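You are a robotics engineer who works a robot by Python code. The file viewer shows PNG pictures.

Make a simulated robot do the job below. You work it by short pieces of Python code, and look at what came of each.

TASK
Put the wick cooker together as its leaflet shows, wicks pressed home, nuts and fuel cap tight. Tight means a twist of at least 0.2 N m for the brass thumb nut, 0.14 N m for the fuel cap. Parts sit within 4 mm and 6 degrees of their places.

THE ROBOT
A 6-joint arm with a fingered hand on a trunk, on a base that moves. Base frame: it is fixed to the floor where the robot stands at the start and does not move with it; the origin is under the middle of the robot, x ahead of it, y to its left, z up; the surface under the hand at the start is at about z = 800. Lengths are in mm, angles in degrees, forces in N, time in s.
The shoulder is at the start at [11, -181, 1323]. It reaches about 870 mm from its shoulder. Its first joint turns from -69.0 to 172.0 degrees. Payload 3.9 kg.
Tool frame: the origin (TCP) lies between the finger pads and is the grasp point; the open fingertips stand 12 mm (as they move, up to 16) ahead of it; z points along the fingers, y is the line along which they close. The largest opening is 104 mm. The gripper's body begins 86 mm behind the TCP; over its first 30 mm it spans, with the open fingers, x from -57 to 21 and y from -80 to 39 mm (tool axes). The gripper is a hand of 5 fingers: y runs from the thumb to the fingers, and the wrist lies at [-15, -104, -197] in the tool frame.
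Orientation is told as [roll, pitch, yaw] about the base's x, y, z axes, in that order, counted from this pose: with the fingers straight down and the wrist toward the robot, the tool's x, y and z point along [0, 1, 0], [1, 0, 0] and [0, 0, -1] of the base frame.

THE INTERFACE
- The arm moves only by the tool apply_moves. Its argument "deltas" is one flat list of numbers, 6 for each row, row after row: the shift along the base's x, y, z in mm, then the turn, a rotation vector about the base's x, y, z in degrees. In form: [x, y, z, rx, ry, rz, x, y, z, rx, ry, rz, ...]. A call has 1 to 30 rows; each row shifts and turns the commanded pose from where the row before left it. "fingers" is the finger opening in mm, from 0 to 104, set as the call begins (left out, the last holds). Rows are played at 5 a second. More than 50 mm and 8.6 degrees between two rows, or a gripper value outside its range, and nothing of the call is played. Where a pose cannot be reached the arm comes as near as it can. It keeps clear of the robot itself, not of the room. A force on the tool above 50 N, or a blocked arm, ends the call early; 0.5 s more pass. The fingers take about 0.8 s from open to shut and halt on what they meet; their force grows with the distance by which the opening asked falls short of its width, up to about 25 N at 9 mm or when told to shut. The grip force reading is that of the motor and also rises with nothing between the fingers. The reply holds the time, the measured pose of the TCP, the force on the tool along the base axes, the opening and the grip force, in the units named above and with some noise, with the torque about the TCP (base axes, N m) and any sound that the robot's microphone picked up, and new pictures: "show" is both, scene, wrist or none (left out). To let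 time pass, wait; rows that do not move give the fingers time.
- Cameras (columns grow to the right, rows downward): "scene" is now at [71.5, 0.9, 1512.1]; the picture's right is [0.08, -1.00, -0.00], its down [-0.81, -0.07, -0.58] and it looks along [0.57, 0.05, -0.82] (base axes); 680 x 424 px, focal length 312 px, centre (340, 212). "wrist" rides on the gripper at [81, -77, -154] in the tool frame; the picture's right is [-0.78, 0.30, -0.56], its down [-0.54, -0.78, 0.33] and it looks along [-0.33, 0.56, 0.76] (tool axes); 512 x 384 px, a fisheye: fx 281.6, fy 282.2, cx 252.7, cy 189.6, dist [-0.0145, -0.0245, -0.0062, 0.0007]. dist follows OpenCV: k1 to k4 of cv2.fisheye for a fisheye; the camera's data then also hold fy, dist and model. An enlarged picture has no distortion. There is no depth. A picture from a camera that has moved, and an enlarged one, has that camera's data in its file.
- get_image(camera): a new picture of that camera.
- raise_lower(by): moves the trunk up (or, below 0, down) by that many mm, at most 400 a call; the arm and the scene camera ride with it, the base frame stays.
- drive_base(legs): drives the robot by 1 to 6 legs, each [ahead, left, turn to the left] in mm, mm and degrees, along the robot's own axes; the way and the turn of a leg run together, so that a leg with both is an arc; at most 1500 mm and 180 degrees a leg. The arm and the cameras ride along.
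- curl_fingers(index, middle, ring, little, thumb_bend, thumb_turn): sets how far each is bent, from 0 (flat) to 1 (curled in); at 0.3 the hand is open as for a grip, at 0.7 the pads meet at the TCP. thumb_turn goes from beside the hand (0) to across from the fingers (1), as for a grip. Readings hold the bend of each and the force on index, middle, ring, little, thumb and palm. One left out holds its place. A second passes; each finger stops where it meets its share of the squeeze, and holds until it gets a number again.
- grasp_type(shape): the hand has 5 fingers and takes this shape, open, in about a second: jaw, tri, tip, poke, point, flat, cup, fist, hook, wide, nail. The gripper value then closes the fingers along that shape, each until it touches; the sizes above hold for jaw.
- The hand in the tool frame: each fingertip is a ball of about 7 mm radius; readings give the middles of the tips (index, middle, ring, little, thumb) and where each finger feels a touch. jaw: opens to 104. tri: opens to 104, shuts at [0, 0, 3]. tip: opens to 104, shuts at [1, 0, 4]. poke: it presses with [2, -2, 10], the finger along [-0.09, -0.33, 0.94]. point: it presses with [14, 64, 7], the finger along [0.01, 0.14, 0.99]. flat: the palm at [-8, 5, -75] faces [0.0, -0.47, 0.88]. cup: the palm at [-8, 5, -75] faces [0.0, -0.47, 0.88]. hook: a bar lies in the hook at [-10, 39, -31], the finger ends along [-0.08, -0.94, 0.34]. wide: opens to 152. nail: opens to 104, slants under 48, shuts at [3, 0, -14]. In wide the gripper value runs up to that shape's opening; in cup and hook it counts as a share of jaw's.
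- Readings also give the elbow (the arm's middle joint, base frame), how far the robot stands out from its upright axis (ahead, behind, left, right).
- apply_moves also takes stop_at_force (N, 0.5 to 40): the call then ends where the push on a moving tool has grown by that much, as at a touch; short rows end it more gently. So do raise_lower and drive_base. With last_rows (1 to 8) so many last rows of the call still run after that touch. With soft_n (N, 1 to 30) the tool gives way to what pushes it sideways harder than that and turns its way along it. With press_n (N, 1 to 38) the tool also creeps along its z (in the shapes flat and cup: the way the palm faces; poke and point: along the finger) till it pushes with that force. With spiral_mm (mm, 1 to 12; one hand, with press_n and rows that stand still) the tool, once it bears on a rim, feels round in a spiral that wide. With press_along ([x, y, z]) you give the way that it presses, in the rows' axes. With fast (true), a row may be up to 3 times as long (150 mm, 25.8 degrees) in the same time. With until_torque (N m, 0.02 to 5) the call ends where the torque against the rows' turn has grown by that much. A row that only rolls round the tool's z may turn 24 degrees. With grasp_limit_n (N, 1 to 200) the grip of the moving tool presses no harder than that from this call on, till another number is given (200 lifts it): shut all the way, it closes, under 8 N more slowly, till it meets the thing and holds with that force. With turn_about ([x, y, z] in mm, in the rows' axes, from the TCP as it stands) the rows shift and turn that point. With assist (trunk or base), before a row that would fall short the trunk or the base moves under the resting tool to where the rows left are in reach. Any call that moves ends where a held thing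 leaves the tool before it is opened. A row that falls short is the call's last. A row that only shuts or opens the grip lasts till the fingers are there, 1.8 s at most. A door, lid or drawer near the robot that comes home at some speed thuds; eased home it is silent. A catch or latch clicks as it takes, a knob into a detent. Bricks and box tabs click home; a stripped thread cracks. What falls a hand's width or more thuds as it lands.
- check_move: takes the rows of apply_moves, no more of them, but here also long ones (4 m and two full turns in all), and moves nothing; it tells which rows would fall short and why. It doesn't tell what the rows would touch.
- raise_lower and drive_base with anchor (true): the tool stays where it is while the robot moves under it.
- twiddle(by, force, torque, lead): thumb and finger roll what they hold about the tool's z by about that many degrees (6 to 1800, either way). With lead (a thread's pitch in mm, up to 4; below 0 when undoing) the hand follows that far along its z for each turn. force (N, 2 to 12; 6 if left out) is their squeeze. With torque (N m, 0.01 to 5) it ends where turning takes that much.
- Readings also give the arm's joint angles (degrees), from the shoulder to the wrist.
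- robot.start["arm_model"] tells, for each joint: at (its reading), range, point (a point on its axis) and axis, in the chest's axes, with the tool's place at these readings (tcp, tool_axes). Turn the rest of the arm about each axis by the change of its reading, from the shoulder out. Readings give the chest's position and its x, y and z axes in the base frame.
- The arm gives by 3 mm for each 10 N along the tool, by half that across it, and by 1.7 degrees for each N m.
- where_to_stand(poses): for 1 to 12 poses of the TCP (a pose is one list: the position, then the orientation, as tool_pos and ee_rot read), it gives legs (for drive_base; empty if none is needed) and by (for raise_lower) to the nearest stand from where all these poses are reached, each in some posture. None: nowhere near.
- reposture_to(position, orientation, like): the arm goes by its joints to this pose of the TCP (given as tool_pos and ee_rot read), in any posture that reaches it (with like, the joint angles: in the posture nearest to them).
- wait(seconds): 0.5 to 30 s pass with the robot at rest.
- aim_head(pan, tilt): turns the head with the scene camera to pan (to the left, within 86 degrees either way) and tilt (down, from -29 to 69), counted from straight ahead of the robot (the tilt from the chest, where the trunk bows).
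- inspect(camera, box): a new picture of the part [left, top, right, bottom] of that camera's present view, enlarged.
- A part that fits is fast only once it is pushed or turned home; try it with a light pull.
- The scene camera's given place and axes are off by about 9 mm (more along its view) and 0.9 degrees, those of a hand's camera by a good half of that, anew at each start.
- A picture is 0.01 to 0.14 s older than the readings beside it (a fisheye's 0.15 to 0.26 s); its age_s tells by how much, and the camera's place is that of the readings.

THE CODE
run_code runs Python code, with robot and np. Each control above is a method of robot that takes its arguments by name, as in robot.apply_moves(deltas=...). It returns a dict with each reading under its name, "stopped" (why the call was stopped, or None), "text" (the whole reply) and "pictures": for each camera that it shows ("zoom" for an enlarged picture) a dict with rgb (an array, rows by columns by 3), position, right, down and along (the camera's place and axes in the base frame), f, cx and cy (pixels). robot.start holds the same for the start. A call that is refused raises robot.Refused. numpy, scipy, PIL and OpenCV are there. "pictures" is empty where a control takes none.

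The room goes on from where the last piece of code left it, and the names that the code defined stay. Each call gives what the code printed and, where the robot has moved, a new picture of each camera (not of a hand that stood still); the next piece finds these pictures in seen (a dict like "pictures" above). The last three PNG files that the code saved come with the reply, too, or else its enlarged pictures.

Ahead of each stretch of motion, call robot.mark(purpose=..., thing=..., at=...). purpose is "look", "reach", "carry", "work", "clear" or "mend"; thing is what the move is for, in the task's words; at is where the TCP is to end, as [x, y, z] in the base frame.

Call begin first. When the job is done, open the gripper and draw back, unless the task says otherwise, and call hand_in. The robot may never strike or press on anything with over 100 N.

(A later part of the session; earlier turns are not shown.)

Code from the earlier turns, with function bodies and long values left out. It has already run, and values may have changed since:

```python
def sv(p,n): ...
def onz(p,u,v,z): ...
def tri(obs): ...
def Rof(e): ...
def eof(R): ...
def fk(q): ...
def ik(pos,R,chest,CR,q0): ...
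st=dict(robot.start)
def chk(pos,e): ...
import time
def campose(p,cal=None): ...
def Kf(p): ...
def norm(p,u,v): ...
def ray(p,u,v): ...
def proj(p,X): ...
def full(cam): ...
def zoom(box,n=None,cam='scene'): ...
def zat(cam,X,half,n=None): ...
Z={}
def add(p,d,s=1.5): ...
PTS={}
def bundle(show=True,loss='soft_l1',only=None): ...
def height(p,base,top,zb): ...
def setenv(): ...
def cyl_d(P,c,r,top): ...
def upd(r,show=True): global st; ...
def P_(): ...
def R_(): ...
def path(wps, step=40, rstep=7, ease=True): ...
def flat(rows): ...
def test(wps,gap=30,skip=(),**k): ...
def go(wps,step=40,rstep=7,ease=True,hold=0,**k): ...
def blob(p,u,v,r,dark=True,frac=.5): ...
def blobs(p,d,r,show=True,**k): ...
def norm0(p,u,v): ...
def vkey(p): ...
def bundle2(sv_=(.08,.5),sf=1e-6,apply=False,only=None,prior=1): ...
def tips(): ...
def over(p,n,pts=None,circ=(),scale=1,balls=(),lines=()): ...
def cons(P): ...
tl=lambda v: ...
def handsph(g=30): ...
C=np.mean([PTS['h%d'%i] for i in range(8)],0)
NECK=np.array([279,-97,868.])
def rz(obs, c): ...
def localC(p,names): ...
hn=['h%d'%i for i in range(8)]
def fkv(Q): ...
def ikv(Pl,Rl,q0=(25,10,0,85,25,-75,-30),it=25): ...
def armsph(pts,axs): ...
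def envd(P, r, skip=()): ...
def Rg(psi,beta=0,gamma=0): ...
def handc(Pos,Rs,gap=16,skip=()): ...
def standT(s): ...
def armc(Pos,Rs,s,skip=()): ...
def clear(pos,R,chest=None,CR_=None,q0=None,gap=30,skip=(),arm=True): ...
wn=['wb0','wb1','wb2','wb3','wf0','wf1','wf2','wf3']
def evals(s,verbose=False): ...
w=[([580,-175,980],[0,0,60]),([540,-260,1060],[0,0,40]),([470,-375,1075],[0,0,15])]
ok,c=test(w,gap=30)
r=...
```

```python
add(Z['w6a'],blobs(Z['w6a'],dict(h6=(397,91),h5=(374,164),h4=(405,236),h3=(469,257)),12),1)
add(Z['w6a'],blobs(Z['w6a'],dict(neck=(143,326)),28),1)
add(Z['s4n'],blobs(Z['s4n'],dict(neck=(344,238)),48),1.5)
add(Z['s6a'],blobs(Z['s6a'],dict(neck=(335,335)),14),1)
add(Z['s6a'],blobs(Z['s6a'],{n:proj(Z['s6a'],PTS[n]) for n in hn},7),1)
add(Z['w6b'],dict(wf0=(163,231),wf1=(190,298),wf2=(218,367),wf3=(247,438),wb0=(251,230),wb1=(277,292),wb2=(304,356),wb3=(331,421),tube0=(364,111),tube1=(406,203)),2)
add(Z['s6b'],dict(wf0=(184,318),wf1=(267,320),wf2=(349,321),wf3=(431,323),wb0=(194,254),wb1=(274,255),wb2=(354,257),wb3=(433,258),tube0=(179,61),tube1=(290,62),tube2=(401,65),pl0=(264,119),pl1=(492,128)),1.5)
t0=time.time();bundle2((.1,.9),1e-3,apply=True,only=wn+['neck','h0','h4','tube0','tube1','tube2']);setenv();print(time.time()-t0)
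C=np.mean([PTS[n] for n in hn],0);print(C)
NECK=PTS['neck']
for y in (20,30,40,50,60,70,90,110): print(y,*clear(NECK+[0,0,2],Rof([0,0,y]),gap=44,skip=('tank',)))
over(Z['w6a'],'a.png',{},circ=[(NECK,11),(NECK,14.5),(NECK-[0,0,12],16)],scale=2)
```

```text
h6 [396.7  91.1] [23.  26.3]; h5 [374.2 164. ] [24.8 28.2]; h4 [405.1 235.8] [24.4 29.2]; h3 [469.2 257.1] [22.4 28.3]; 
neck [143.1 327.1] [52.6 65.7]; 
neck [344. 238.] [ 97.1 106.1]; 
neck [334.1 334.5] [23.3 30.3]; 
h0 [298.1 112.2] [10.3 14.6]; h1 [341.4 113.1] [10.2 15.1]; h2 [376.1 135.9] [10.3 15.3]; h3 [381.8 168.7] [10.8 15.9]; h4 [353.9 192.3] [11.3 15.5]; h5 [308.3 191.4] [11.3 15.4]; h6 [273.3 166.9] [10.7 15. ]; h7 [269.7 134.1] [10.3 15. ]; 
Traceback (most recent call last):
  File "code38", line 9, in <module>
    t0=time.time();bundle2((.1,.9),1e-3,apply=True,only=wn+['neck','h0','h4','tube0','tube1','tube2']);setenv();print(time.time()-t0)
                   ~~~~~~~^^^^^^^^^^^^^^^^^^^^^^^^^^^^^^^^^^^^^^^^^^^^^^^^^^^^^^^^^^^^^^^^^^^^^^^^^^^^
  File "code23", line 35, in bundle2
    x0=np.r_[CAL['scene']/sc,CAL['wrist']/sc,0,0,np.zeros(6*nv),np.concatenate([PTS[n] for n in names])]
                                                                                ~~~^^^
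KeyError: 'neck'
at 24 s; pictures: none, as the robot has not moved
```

```python
PTS['neck']=NECK.copy()
t0=time.time();bundle2((.1,.9),1e-3,apply=True,only=wn+['neck','h0','h4','tube0','tube1','tube2']);setenv();print(time.time()-t0)
C=np.mean([PTS[n] for n in hn],0);print(C)
NECK=PTS['neck']
for y in (20,30,40,50,60,70,90,110): print(y,*clear(NECK+[0,0,2],Rof([0,0,y]),gap=44,skip=('tank',)))
over(Z['w6a'],'a.png',{},circ=[(NECK,11),(NECK,14.5),(NECK-[0,0,12],16)],scale=2)
p=zoom([195,175,325,305],None,'wrist');T=tips();c=P_()+R_()@[0,0,-1.5]
over(p,'b.png',{},circ=[(c,19),(c-[0,0,13.5],19)],balls=[(T[0],7),(T[4],7)],scale=2)
```

```text
cost 36.27432822352081 cal [ -0.94   1.18   0.37  11.66   1.44 -16.84  -0.34   0.53   0.03   3.48  -0.61  -0.16  -0.     0.  ] 
 sd [0.24 0.26 0.28 2.14 2.11 2.32 0.22 0.24 0.26 1.28 1.21 1.26 0.   0.  ]
  view scene [  71.5    0.9 1512.1] [-0.    0.01 -0.03  0.1  -0.11 -0.19]
  view wrist [ 364.4 -321.2 1221.5] [-0.07 -0.05  0.04 -0.61  0.18  0.13]
  view wrist [ 409.3 -245.2 1224.6] [ 0.09  0.1  -0.23  0.51  1.04 -0.3 ]
  view wrist [ 481.3 -193.7 1023.5] [-0.06 -0.06  0.22 -0.05 -1.32 -0.2 ]
  view wrist [ 486.6 -192.2  966.6] [-0.01  0.05  0.02  0.48  0.08 -0.16]
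  view wrist [ 218.3  -49.2 1229.1] [ 0.01  0.01 -0.05 -0.02 -0.03  0.53]
  view scene [  73.7    3.6 1512. ] [ 0.    0.01 -0.    0.04 -0.02 -0.  ]
  view scene [-192.9   14.5 1512.9] [-0.04  0.03  0.04  0.24  0.17 -0.02]
h0 [443.7 -56.4 900.1] [1.3 1.2 1.3]
h4 [374.1 -99.8 900.1] [1.2 1.1 1.3]
neck [282.2 -99.3 858.5] [1.3 1.2 2.2]
tube0 [330.1 250.7 958.2] [1.8 1.8 1.6]
tube1 [340.8 192.  957.2] [1.6 1.6 1.6]
tube2 [350.7 132.6 957.2] [1.5 1.5 1.6]
wb0 [279.6 242.1 853.8] [1.8 1.9 2. ]
wb1 [287.2 196.8 854. ] [1.7 1.7 2. ]
wb2 [294.8 151.3 853.8] [1.7 1.6 2. ]
wb3 [302.7 106.3 853.4] [1.6 1.5 2. ]
wf0 [234.1 234.1 855. ] [1.8 1.8 1.9]
wf1 [241.6 188.7 855. ] [1.7 1.7 1.9]
wf2 [249.4 143.5 854.9] [1.6 1.6 1.9]
wf3 [257.3  98.6 853.9] [1.5 1.5 1.8]
  res tabFR wrist [-3.6  1.3]
0.7792348861694336
[408.9 -78.1 900.1]
20 [(5, 'burner', 'hand6'), (50, 'rodR', 'hand24'), (64, 'rodL', 'hand6')] [-11.1  32.4   0.  108.4  16.1 -60.6  26.7] 1.9866261840967125e-13
30 [(9, 'burner', 'hand6'), (48, 'rodR', 'hand24'), (60, 'rodL', 'hand6')] [-12.   36.8   0.  108.2  25.8 -56.7  17. ] 1.4533722418633552e-13
40 [(12, 'burner', 'hand19'), (47, 'rodR', 'hand24'), (58, 'rodL', 'hand6')] [-12.1  40.9   0.  107.3  36.3 -54.    5.7] 1.4574925356584027e-13
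50 [(10, 'burner', 'hand27'), (50, 'rodR', 'hand56'), (58, 'rodL', 'hand6')] [-11.3  44.2   0.  105.7  47.4 -53.1  -7.2] 1.8213200211265977e-13
60 [(6, 'burner', 'hand27'), (51, 'rodR', 'hand57'), (60, 'rodL', 'hand6')] [ -9.3  46.4   0.  103.3  58.1 -54.7 -21.1] 1.9110136123366137e-13
70 [(3, 'burner', 'hand27'), (49, 'rodR', 'hand59'), (64, 'rodL', 'hand6')] [ -6.1  47.4   0.  100.   67.2 -58.8 -35. ] 1.8258544719795082e-13
90 [(2, 'burner', 'hand27'), (35, 'rodR', 'wrist'), (57, 'rodL', 'hand24')] [  2.5  45.6   0.   91.5  77.  -72.9 -59.5] 8.614285537916824e-14
110 [(7, 'rodR', 'wrist'), (9, 'burner', 'hand28'), (48, 'rodL', 'hand24')] [ 12.3  41.1   0.   81.9  76.9 -90.  -80. ] 3.1910793678047637e-13
at 24 s; pictures: a.png, b.png
```

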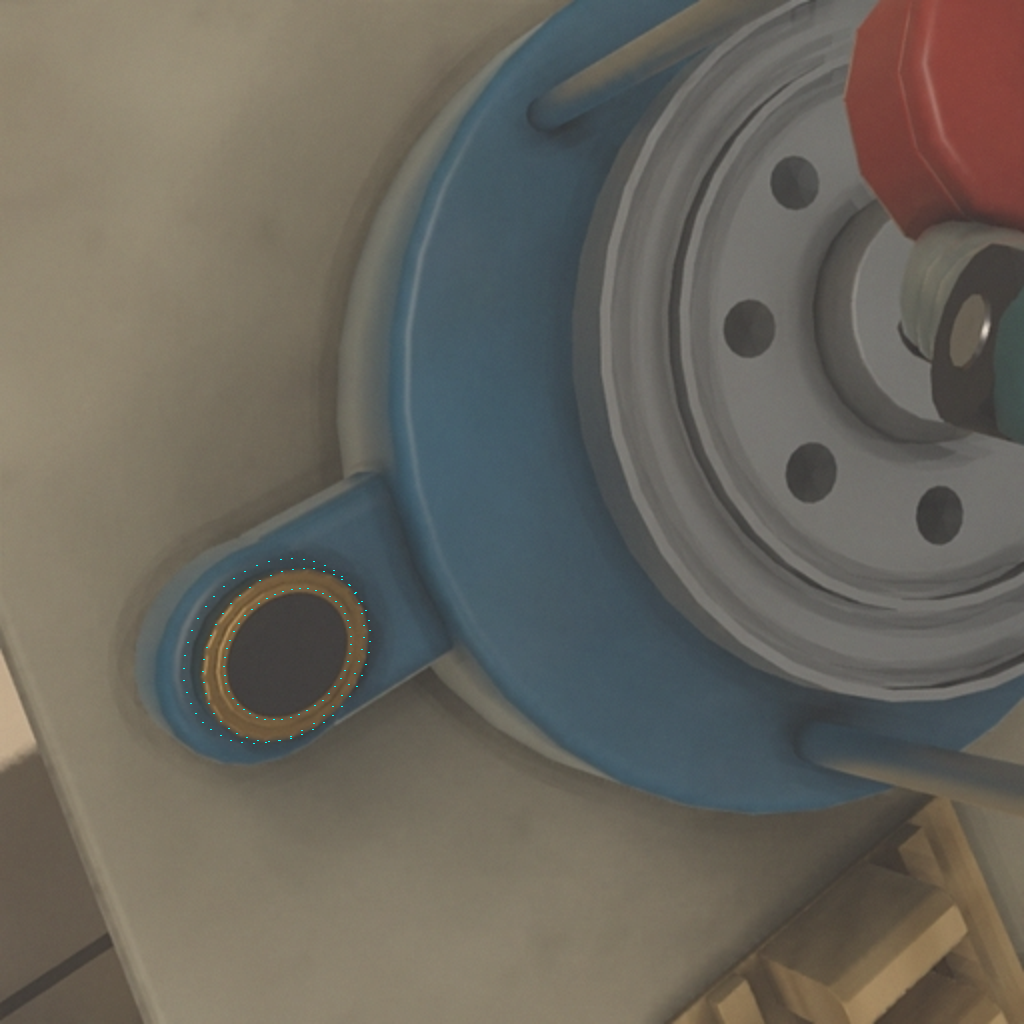

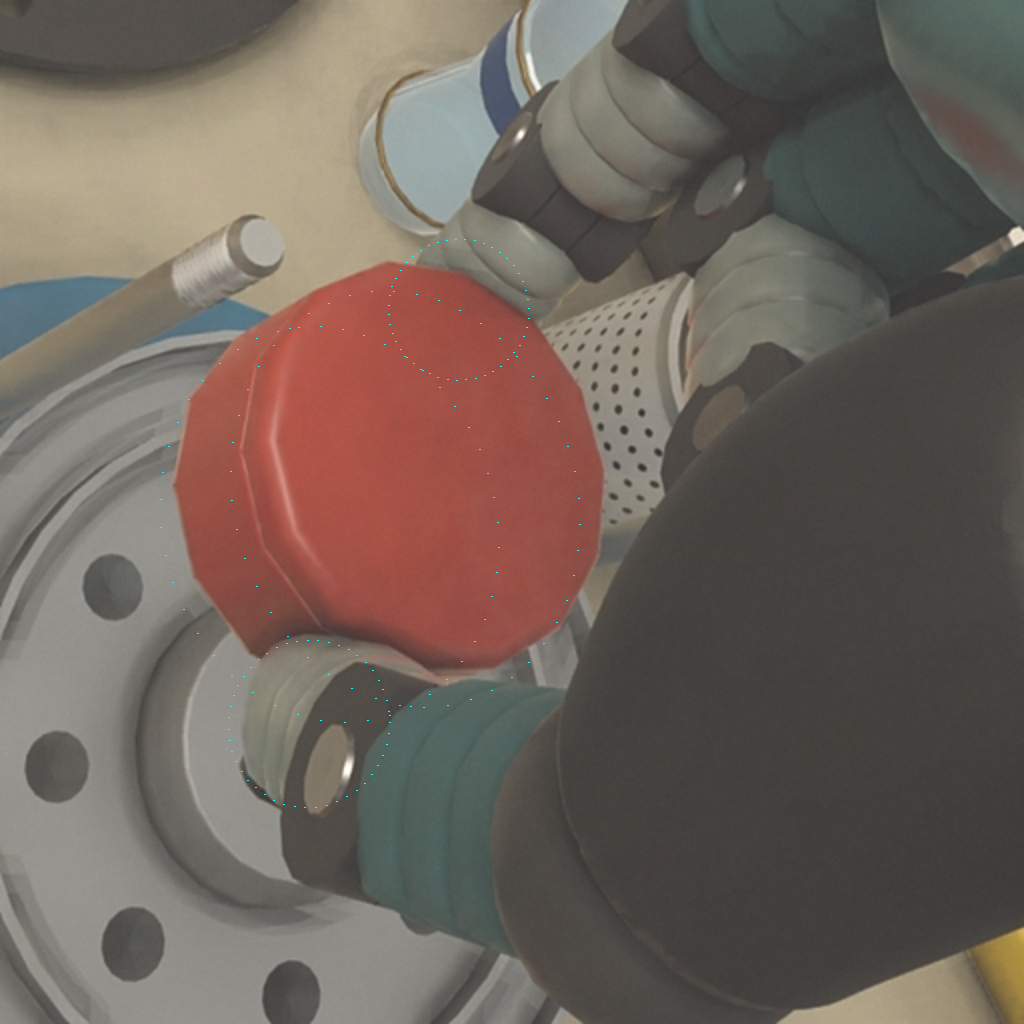

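```python
robot.mark(purpose='carry',thing='fuel cap',at=[282,-99,868])
w=[([290,-85,1050],[0,0,42]),([276,-100,960],[0,0,36]),([281.5,-99.3,884],[0,0,35])]
ok,c=test(w,gap=30,skip=('tank',))
if ok and c>8:
    go(w,hold=3)
    def snap():
        global Zw,Zs
        Zw=zoom([185,175,315,305],None,'wrist');Zs=zat('scene',P_()+[0,0,-10],20)
    snap();T=tips();c=P_()+R_()@[0,0,-1.5]
    k=dict(circ=[(c,19),(c-[0,0,13.5],19),(NECK,14.5)])
    over(Zw,'a.png',{},scale=2,**k);over(Zs,'b.png',{},scale=2,**k)
```

```text
7 rows; would fall short: row 2, 3 (row 2: the arm can't take that pose from this posture; short by 16.0 mm and 2.0 degrees; another posture of the arm reaches the last pose; with assist the robot looks for a place from which the rows are in reach) ; clear [(15, 'burner', 'hand6'), (22, 'burner', 'hand3'), (43, 'burner', 'hand0'), (46, 'rodL', 'hand0')] q [-13.  43.   0. 112.  32. -57.  15.]
at 24 s; pictures: scene, wrist
```

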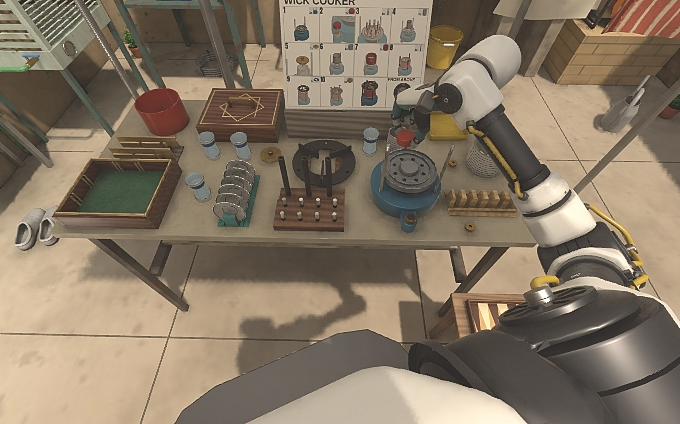

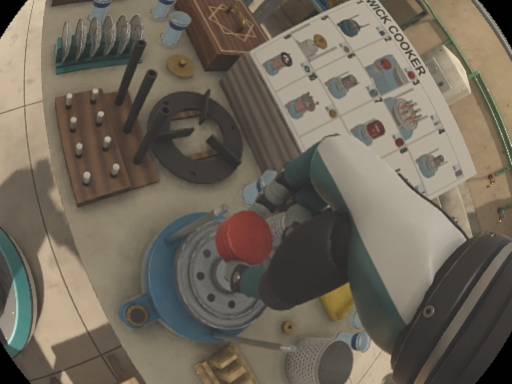

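```python
w=[([324,-72,1040],[0,0,40]),([305,-90,975],[0,0,35]),([283,-99,920],[0,0,35]),([281.5,-99.3,884],[0,0,35])]
ok,c=test(w,gap=30,skip=('tank',))
def snap():
    global Zw,Zs
    Zw=zoom([185,175,315,305],None,'wrist');Zs=zat('scene',P_()+[0,0,-10],20)
if ok and c>8:
    go(w,hold=3)
    snap();T=tips();c=P_()+R_()@[0,0,-1.5]
    k=dict(circ=[(c,19),(c-[0,0,13.5],19),(NECK,14.5)])
    over(Zw,'a.png',{},scale=2,**k);over(Zs,'b.png',{},scale=2,**k)
```

```text
7 rows; every row is in reach ; clear [(15, 'burner', 'hand6'), (19, 'burner', 'hand3'), (31, 'burner', 'hand0'), (33, 'rodL', 'hand3')] q [-13.  43.   0. 112.  32. -57.  15.]
t 26.5 pos [283.7, -97.7, 883.5] rot [0.1, 0.1, 35.1] F [-0.5, 0.4, 0.0] M [0.01, -0.01, -0.02] gap 30.3 ff [9.7, 0.0, 0.0, 0.0, 9.7, 0.0]
at 27 s; pictures: scene, wrist, a.png, b.png
```

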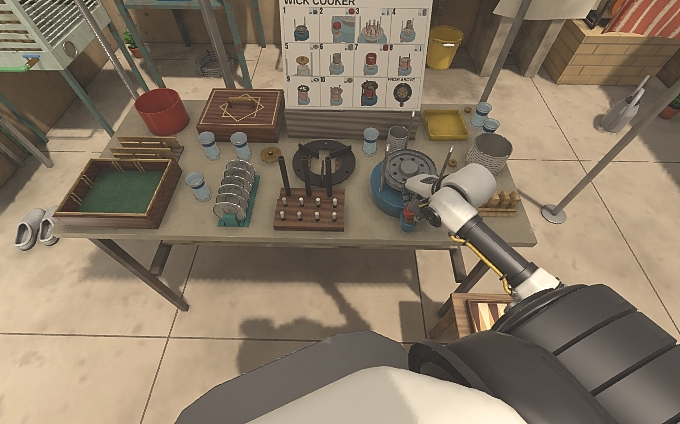

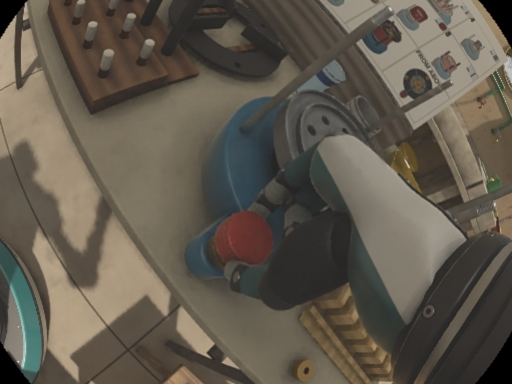

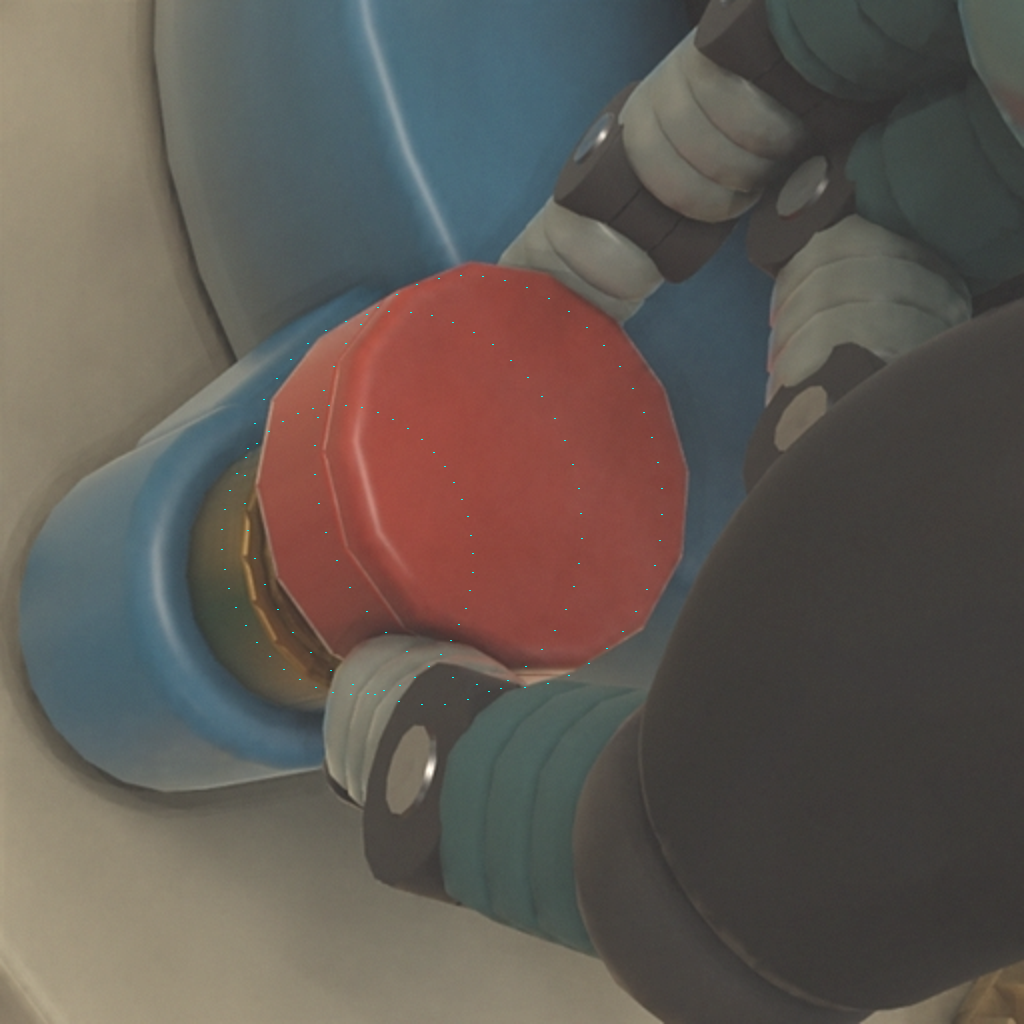

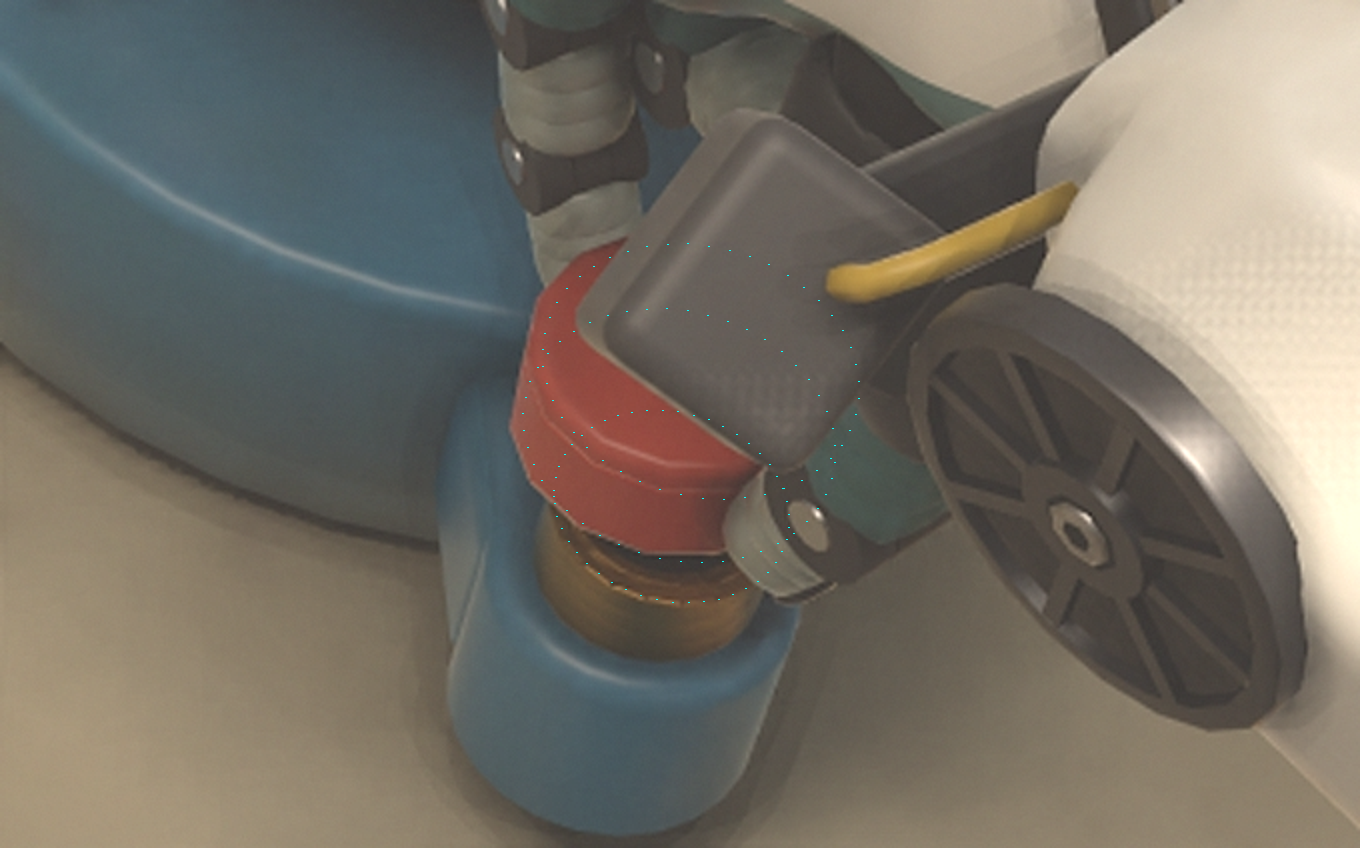

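```python
r=upd(robot.apply_moves(deltas=flat([[-1.4,-1.5,-6,0,0,0]]+[[0,0,-3,0,0,0]]*7),stop_at_force=3))
print(r['text'])
snap();T=tips();c=P_()+R_()@[0,0,-1.5]
k=dict(circ=[(c,19),(c-[0,0,13.5],19),(NECK-[0,0,12],14.5)])
over(Zw,'a.png',{},scale=2,**k);over(Zs,'b.png',{},scale=2,**k)
```

```text
t 28.8 pos [281.5, -99.3, 862.1] rot [0.0, 0.0, 35.1] F [1.2, -2.2, 0.8] M [0.08, -0.06, -0.01] gap 31.0 ff [9.6, 0.1, 0.1, 0.0, 9.9, 0.0] STOP stopped in row 8: the force on the tool changed by as much as was asked; the commanded pose now lies on the row's line, as far along as the tool got 
clock: 28.8
tool_pos: [281.5, -99.3, 862.1]
ee_rot: [0.0, 0.0, 35.1]
wrist_force: [1.2, -2.2, 0.8]
moment: [0.08, -0.06, -0.01]
finger_gap: 31.0
gripper_force: 9.6
shape: tip
bend: [0.58, 1.0, 1.0, 1.0, 0.58, 1.0]
finger forces: [9.6, 0.1, 0.1, 0.0, 9.9, 0.0]
fingertips: [[-0.7, 22.2, 3.9], [-7.8, -2.2, -58.4], [-25.5, -4.4, -66.1], [-36.9, -6.0, -69.7], [-0.9, -22.5, 2.7]]
touch: [[-1.4, 17.3, 4.1], -, -, -, [-0.8, -17.5, 1.1]]
joint angles: [-12.4, 39.3, 0.0, 108.7, 30.8, -55.7, 12.0]
elbow: [-65.1, -327.9, 1063.4]
joints allow a turn about the tool's z of: [130.0, -110.0]
trunk travel left (down, up): [-425.0, 32.0]
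robot x, y, heading: [-270.0, 5.6, 33.0]
stands out: [448.0, 319.0, 284.0, 468.0]
chest position: [-290.2, -12.3, 1321.7]
chest axes: [[0.8354, 0.5496, -0.0031], [-0.5496, 0.8354, 0.0038], [0.0046, -0.0015, 1.0]]
head pan, tilt: [-22.1, 53.9]
stopped in row 8: the force on the tool changed by as much as was asked; the commanded pose now lies on the row's line, as far along as the tool got
at 29 s; pictures: scene, wrist, a.png, b.png
```

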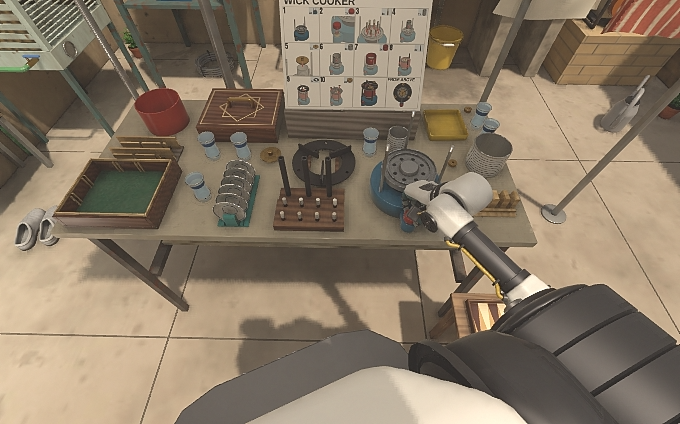

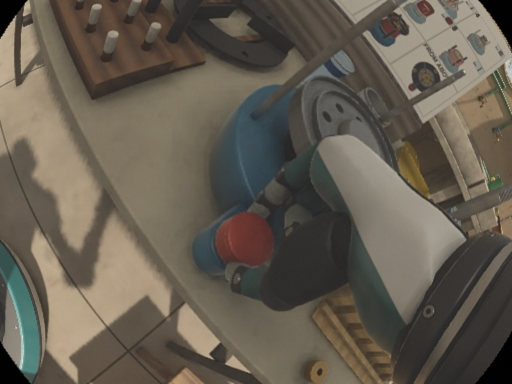

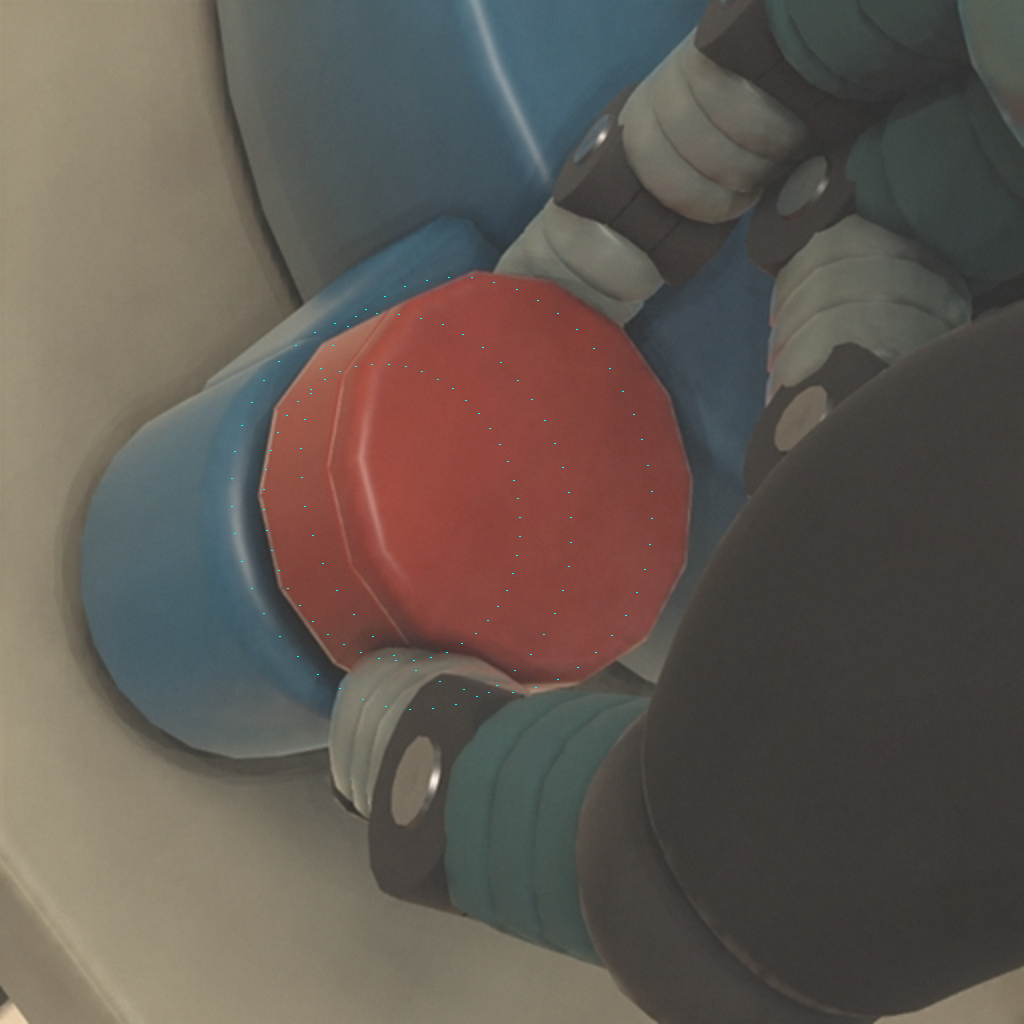

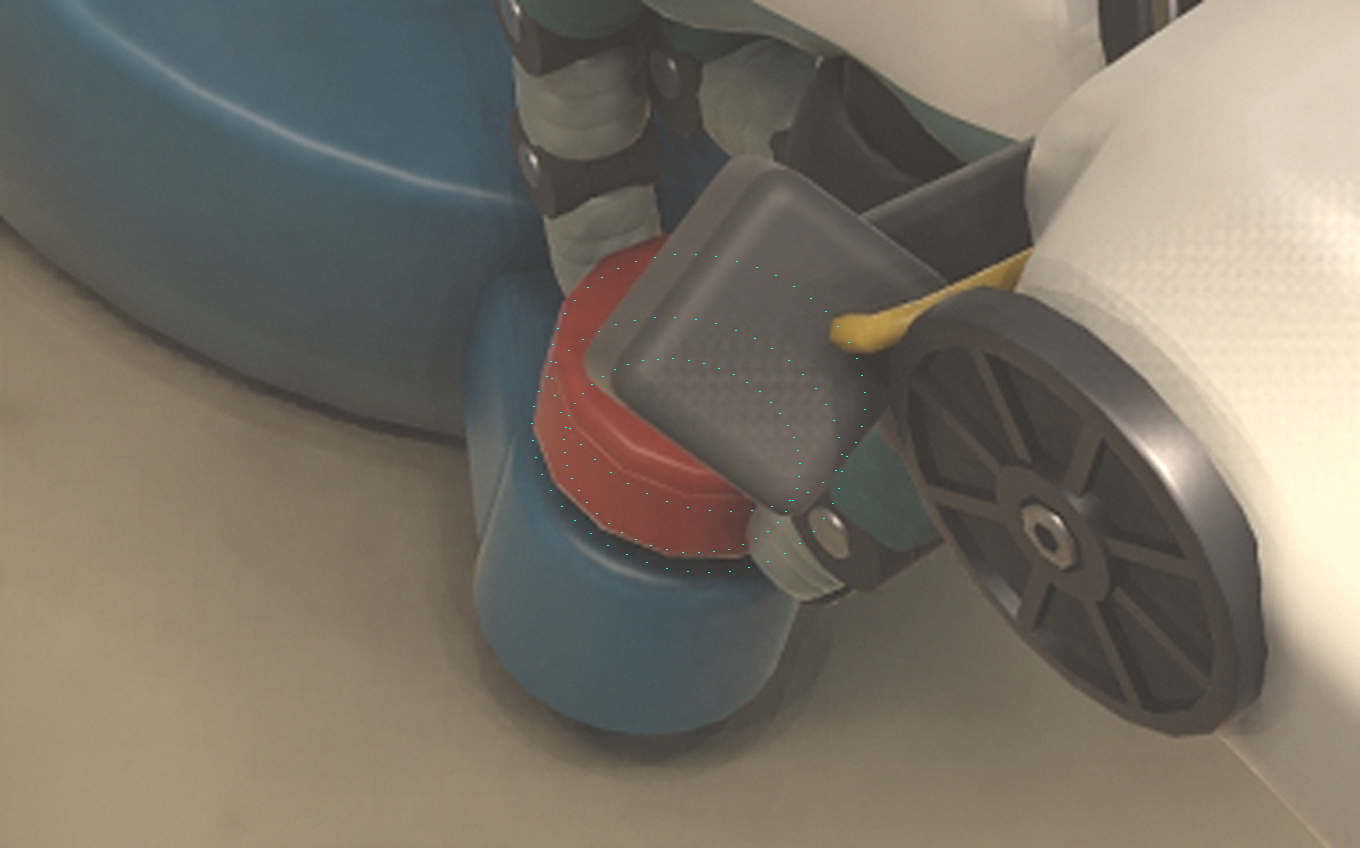

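```python
robot.mark(purpose='work',thing='fuel cap',at=[282,-100,860])
r=upd(robot.apply_moves(deltas=flat([[.2,-.4,0,0,0,6.5]]*2)))
r=upd(robot.twiddle(by=540,force=8,torque=0.2,lead=3));print(r['text'])
snap();over(Zw,'a.png',{});over(Zs,'b.png',{})
```

```text
t 29.6 pos [283.1, -101.5, 861.7] rot [-0.1, -0.3, 47.9] F [2.0, -3.0, 0.8] M [0.02, -0.01, -0.17] gap 30.4 ff [9.7, 0.1, 0.1, 0.1, 10.1, 0.0]   
t 100.0 pos [282.5, -102.3, 862.7] rot [-0.8, -1.0, -71.1] F [-0.2, -0.6, -0.1] M [0.03, -0.01, -0.02] gap 89.0 ff [0.0, 0.0, 0.1, 0.0, 0.0, 0.1]   
clock: 100.0
tool_pos: [282.5, -102.3, 862.7]
ee_rot: [-0.8, -1.0, -71.1]
wrist_force: [-0.2, -0.6, -0.1]
mean force: [-0.74, -0.3, -0.46]
moment: [0.03, -0.01, -0.02]
finger_gap: 89.0
gripper_force: 0.0
shape: tip
bend: [0.35, 0.93, 0.95, 0.96, 0.36, 0.98]
finger forces: [0.0, 0.0, 0.1, 0.0, 0.0, 0.1]
fingertips: [[0.0, 52.2, 3.9], [-9.5, -3.6, -47.2], [-25.6, -7.4, -54.4], [-35.8, -8.1, -62.8], [-0.3, -53.0, 2.6]]
joint angles: [13.5, 8.1, 0.0, 84.0, -30.2, -104.8, 95.8]
elbow: [-44.9, -120.6, 1009.2]
trunk travel left (down, up): [-425.0, 32.0]
robot x, y, heading: [-270.0, 5.6, 33.0]
stands out: [461.0, 319.0, 284.0, 455.0]
chest position: [-291.1, -11.6, 1323.1]
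chest axes: [[0.8354, 0.5496, -0.0041], [-0.5496, 0.8354, 0.0025], [0.0048, 0.0001, 1.0]]
head pan, tilt: [-22.1, 53.9]
fingers rolled: 407.0
strokes: 7
at 100 s; pictures: scene, wrist, a.png, b.png
```

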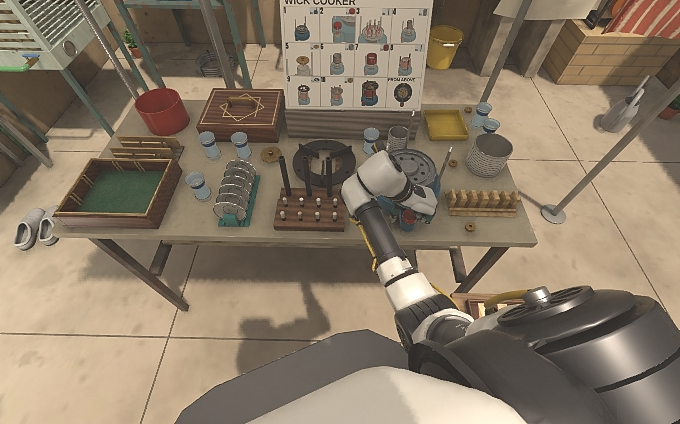

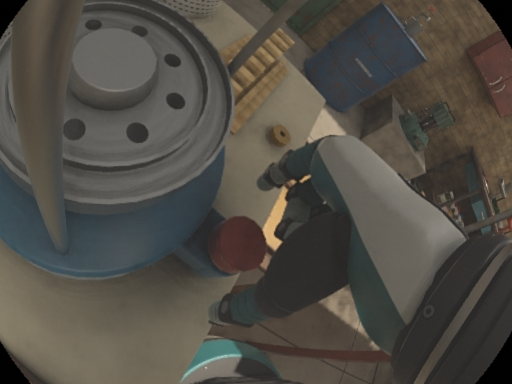

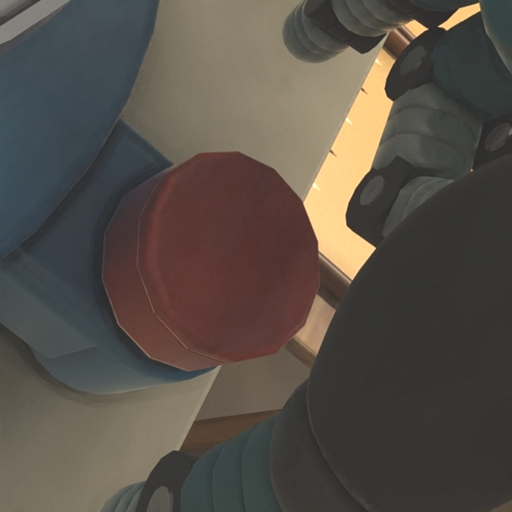

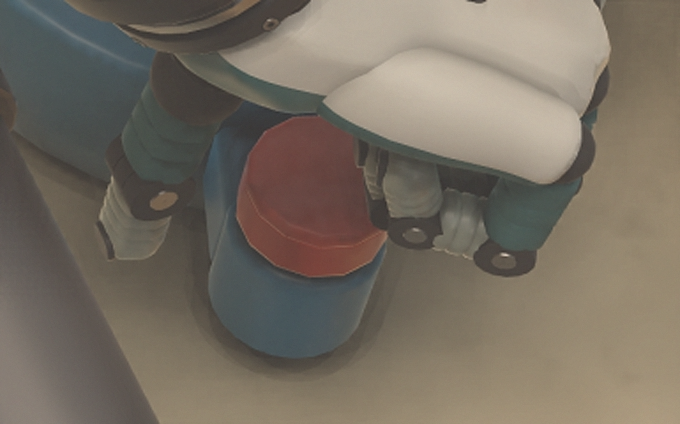

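```python
print({k:v for k,v in r.items() if k not in('text','pictures')})
print(clear(P_(),R_(),gap=89))
Z['w7a']=zoom([20,0,240,220],None,'wrist');over(Z['w7a'],'a.png')
Z['s7a']=zoom([345,130,470,240]);over(Z['s7a'],'b.png',scale=2)
over(Zw,'c.png',{},circ=[(NECK+[0,0,2],19),(NECK-[0,0,11.5],19)],scale=2)
```

```text
{'stopped': None, 'clock': 100.0, 'tool_pos': [282.5, -102.3, 862.7], 'ee_rot': [-0.8, -1.0, -71.1], 'wrist_force': [-0.2, -0.6, -0.1], 'mean force': [-0.74, -0.3, -0.46], 'moment': [0.03, -0.01, -0.02], 'finger_gap': 89.0, 'gripper_force': 0.0, 'shape': 'tip', 'bend': [0.35, 0.93, 0.95, 0.96, 0.36, 0.98], 'finger forces': [0.0, 0.0, 0.1, 0.0, 0.0, 0.1], 'fingertips': [[0.0, 52.2, 3.9], [-9.5, -3.6, -47.2], [-25.6, -7.4, -54.4], [-35.8, -8.1, -62.8], [-0.3, -53.0, 2.6]], 'joint angles': [13.5, 8.1, 0.0, 84.0, -30.2, -104.8, 95.8], 'elbow': [-44.9, -120.6, 1009.2], 'trunk travel left (down, up)': [-425.0, 32.0], 'robot x, y, heading': [-270.0, 5.6, 33.0], 'stands out': [461.0, 319.0, 284.0, 455.0], 'chest position': [-291.1, -11.6, 1323.1], 'chest axes': [[0.8354, 0.5496, -0.0041], [-0.5496, 0.8354, 0.0025], [0.0048, 0.0001, 1.0]], 'head pan, tilt': [-22.1, 53.9], 'fingers rolled': 407.0, 'strokes': 7}
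([(-10, 'rodL', 'cam'), (24, 'tank', 'hand0'), (36, 'burner', 'hand8')], array([  13.8,    8.5,    0. ,   83.4,  -29.6, -104.4,   95.9]), np.float64(2.064826457837534e-13))
at 100 s; pictures: a.png, b.png, c.png
```

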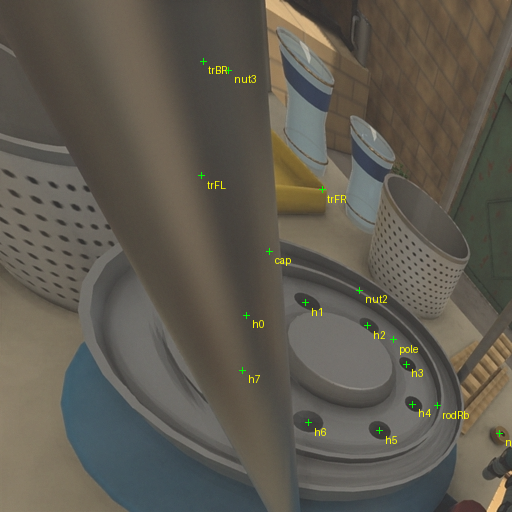

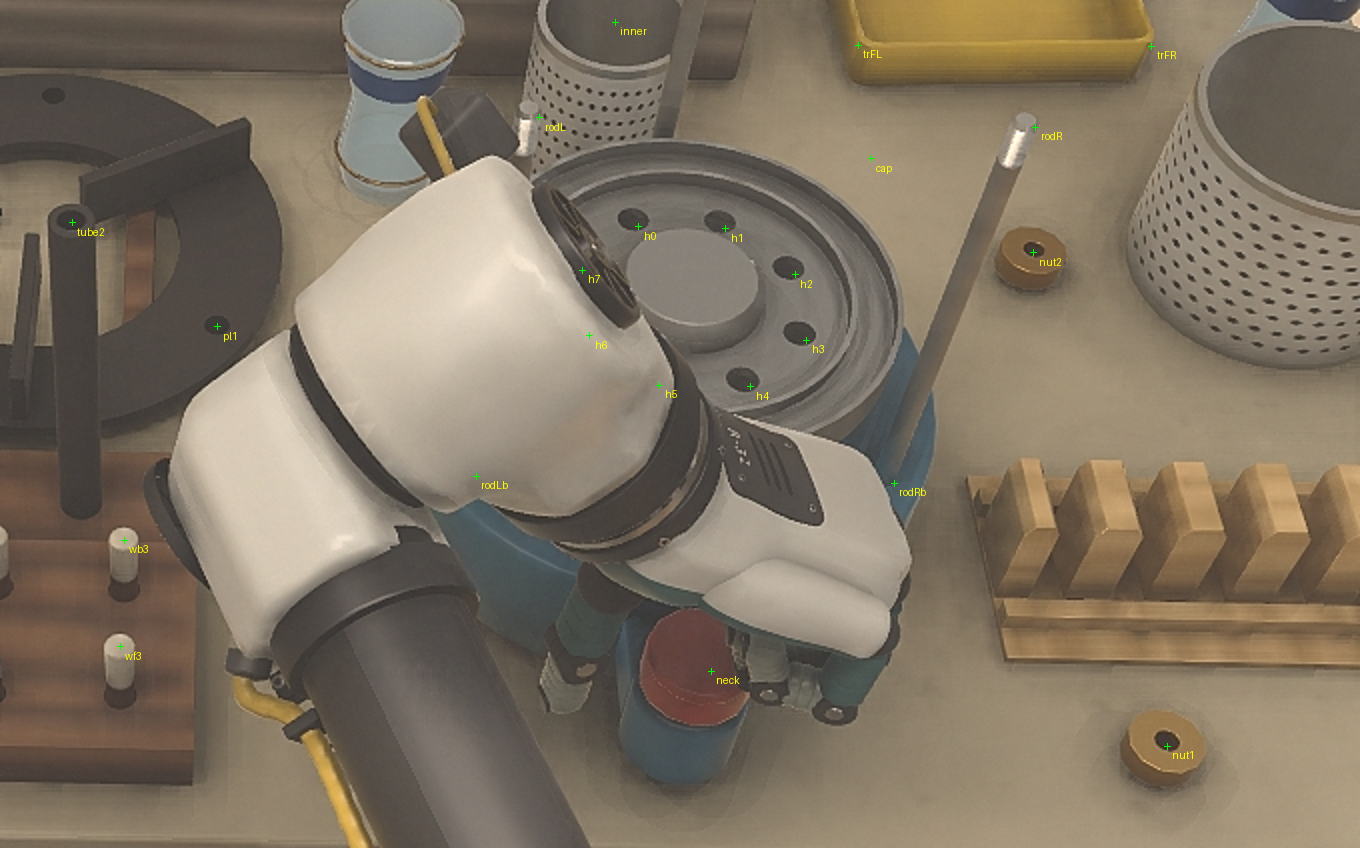

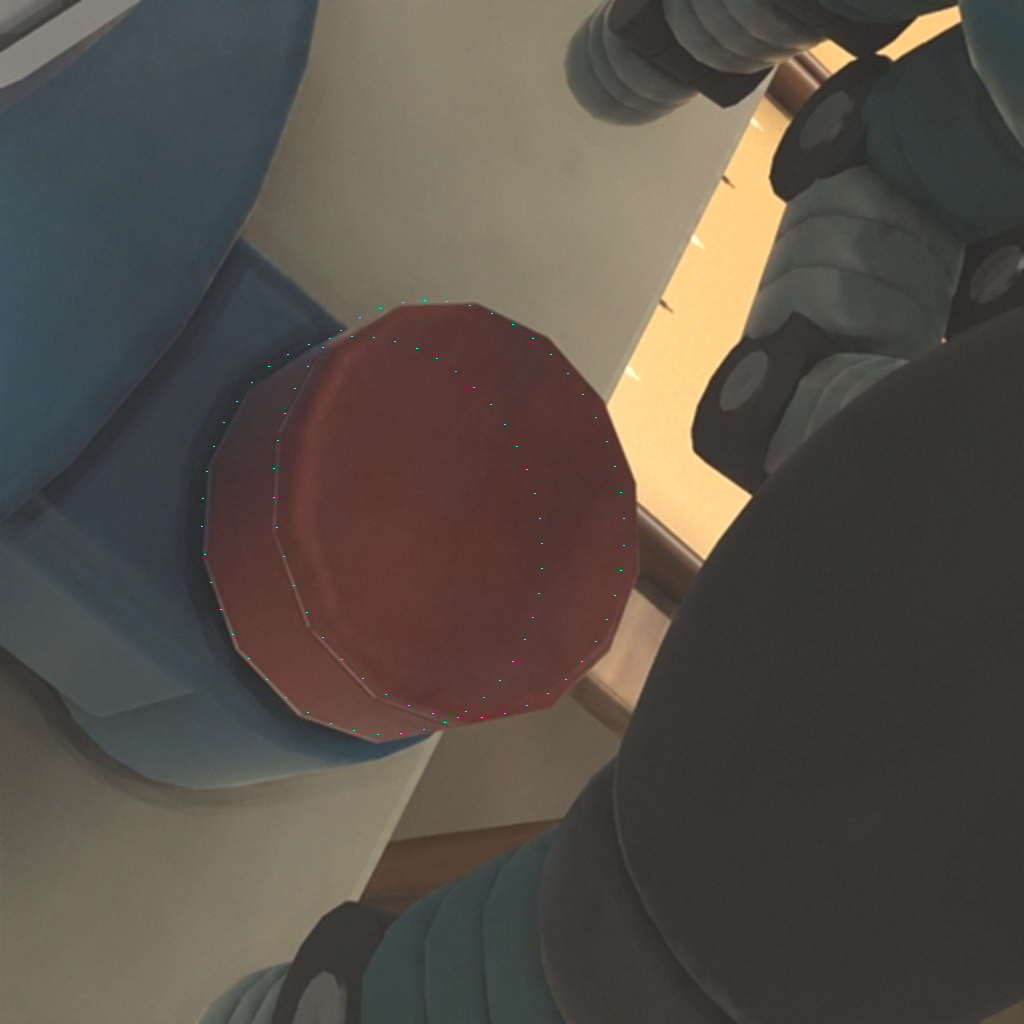

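```python
robot.mark(purpose='work',thing='fuel cap',at=[282,-99,862])
w=[([282.5,-99,862.7],[0,0,-32])]
print([clear(np.array([282.5,-99,862.]),Rof([0,0,y]),gap=50)[0] for y in(-60,-45,-32)])
go(w,fingers=54)
r=upd(robot.apply_moves(deltas=flat(np.zeros((2,6))),fingers=0,grasp_limit_n=20));print(r['fingertips'],r.get('touch'),r.get('mean force'))
snap();over(Zw,'a.png',{});over(Zs,'b.png',{})
```

```text
[[(13, 'rodL', 'cam'), (13, 'tank', 'hand1'), (29, 'burner', 'hand8')], [(4, 'tank', 'hand1'), (20, 'burner', 'hand7'), (41, 'rodL', 'cam')], [(-2, 'tank', 'hand0'), (13, 'burner', 'hand6'), (57, 'rodR', 'hand6')]]
t 101.9 pos [281.8, -101.1, 861.3] rot [-0.2, 0.2, -31.6] F [-0.3, 0.4, 0.5] M [-0.04, 0.02, -0.02] gap 52.7 ff [0.0, 0.1, 0.1, 0.0, 0.0, 0.0]   
t 103.8 pos [280.8, -99.9, 859.6] rot [-0.4, -0.1, -31.8] F [-1.9, -1.7, 0.3] M [-0.03, -0.01, 0.03] gap 28.5 ff [18.2, 0.1, 0.1, 0.0, 18.7, 0.1]   
[[-0.7, 21.4, 3.2], [-8.0, -3.9, -55.2], [-24.4, -6.9, -62.6], [-35.3, -6.5, -68.5], [-1.1, -21.4, 2.4]] [[0.3, 17.9, 2.8], None, None, None, [1.3, -16.9, 1.2]] [-0.42, -0.63, -0.17]
at 104 s; pictures: scene, wrist, a.png, b.png
```

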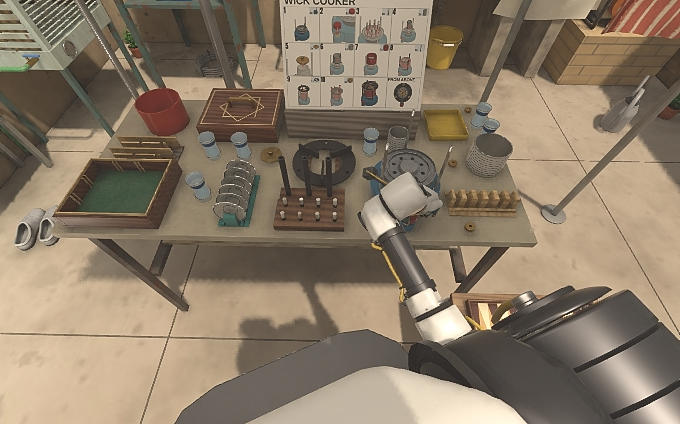

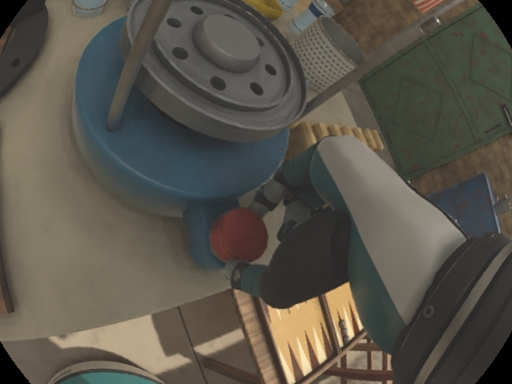

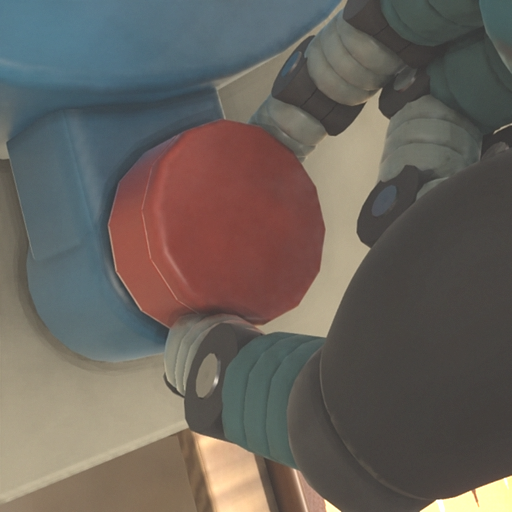

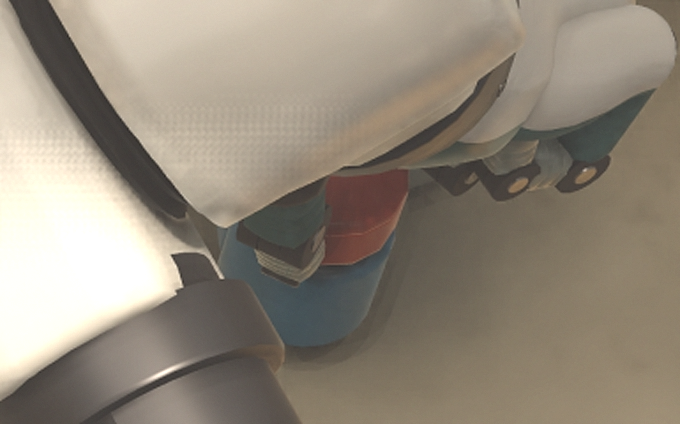

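```python
r=upd(robot.apply_moves(deltas=flat([[0,0,-.02,0,0,-2]]*14),until_torque=0.2));print(r['text'])
snap();over(Zw,'a.png',{})
```

```text
t 107.1 pos [279.7, -99.3, 859.7] rot [-0.4, 0.0, -59.8] F [-8.0, -1.6, 0.8] M [-0.07, 0.01, 0.03] gap 28.3 ff [16.9, 0.0, 0.0, 0.0, 20.7, 0.1]   
clock: 107.1
tool_pos: [279.7, -99.3, 859.7]
ee_rot: [-0.4, 0.0, -59.8]
wrist_force: [-8.0, -1.6, 0.8]
moment: [-0.07, 0.01, 0.03]
finger_gap: 28.3
gripper_force: 20.5
shape: tip
bend: [0.59, 1.0, 1.0, 1.0, 0.59, 1.0]
finger forces: [16.9, 0.0, 0.0, 0.0, 20.7, 0.1]
fingertips: [[2.1, 20.7, 3.7], [-7.5, -3.4, -57.9], [-25.5, -3.7, -66.3], [-37.1, -5.5, -70.4], [0.4, -22.9, 2.5]]
touch: [[2.7, 16.8, 4.4], -, -, -, [2.2, -17.9, 2.4]]
joint angles: [9.5, 8.5, 0.0, 89.4, -29.1, -99.1, 86.9]
elbow: [-63.7, -135.2, 1005.9]
joints allow a turn about the tool's z of: [30.0, -200.0]
trunk travel left (down, up): [-425.0, 32.0]
robot x, y, heading: [-270.0, 5.6, 33.0]
stands out: [434.0, 319.0, 284.0, 439.0]
chest position: [-290.6, -12.7, 1322.3]
chest axes: [[0.8354, 0.5496, -0.003], [-0.5496, 0.8354, 0.0021], [0.0036, -0.0001, 1.0]]
head pan, tilt: [-22.1, 53.9]
at 107 s; pictures: scene, wrist, a.png
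```

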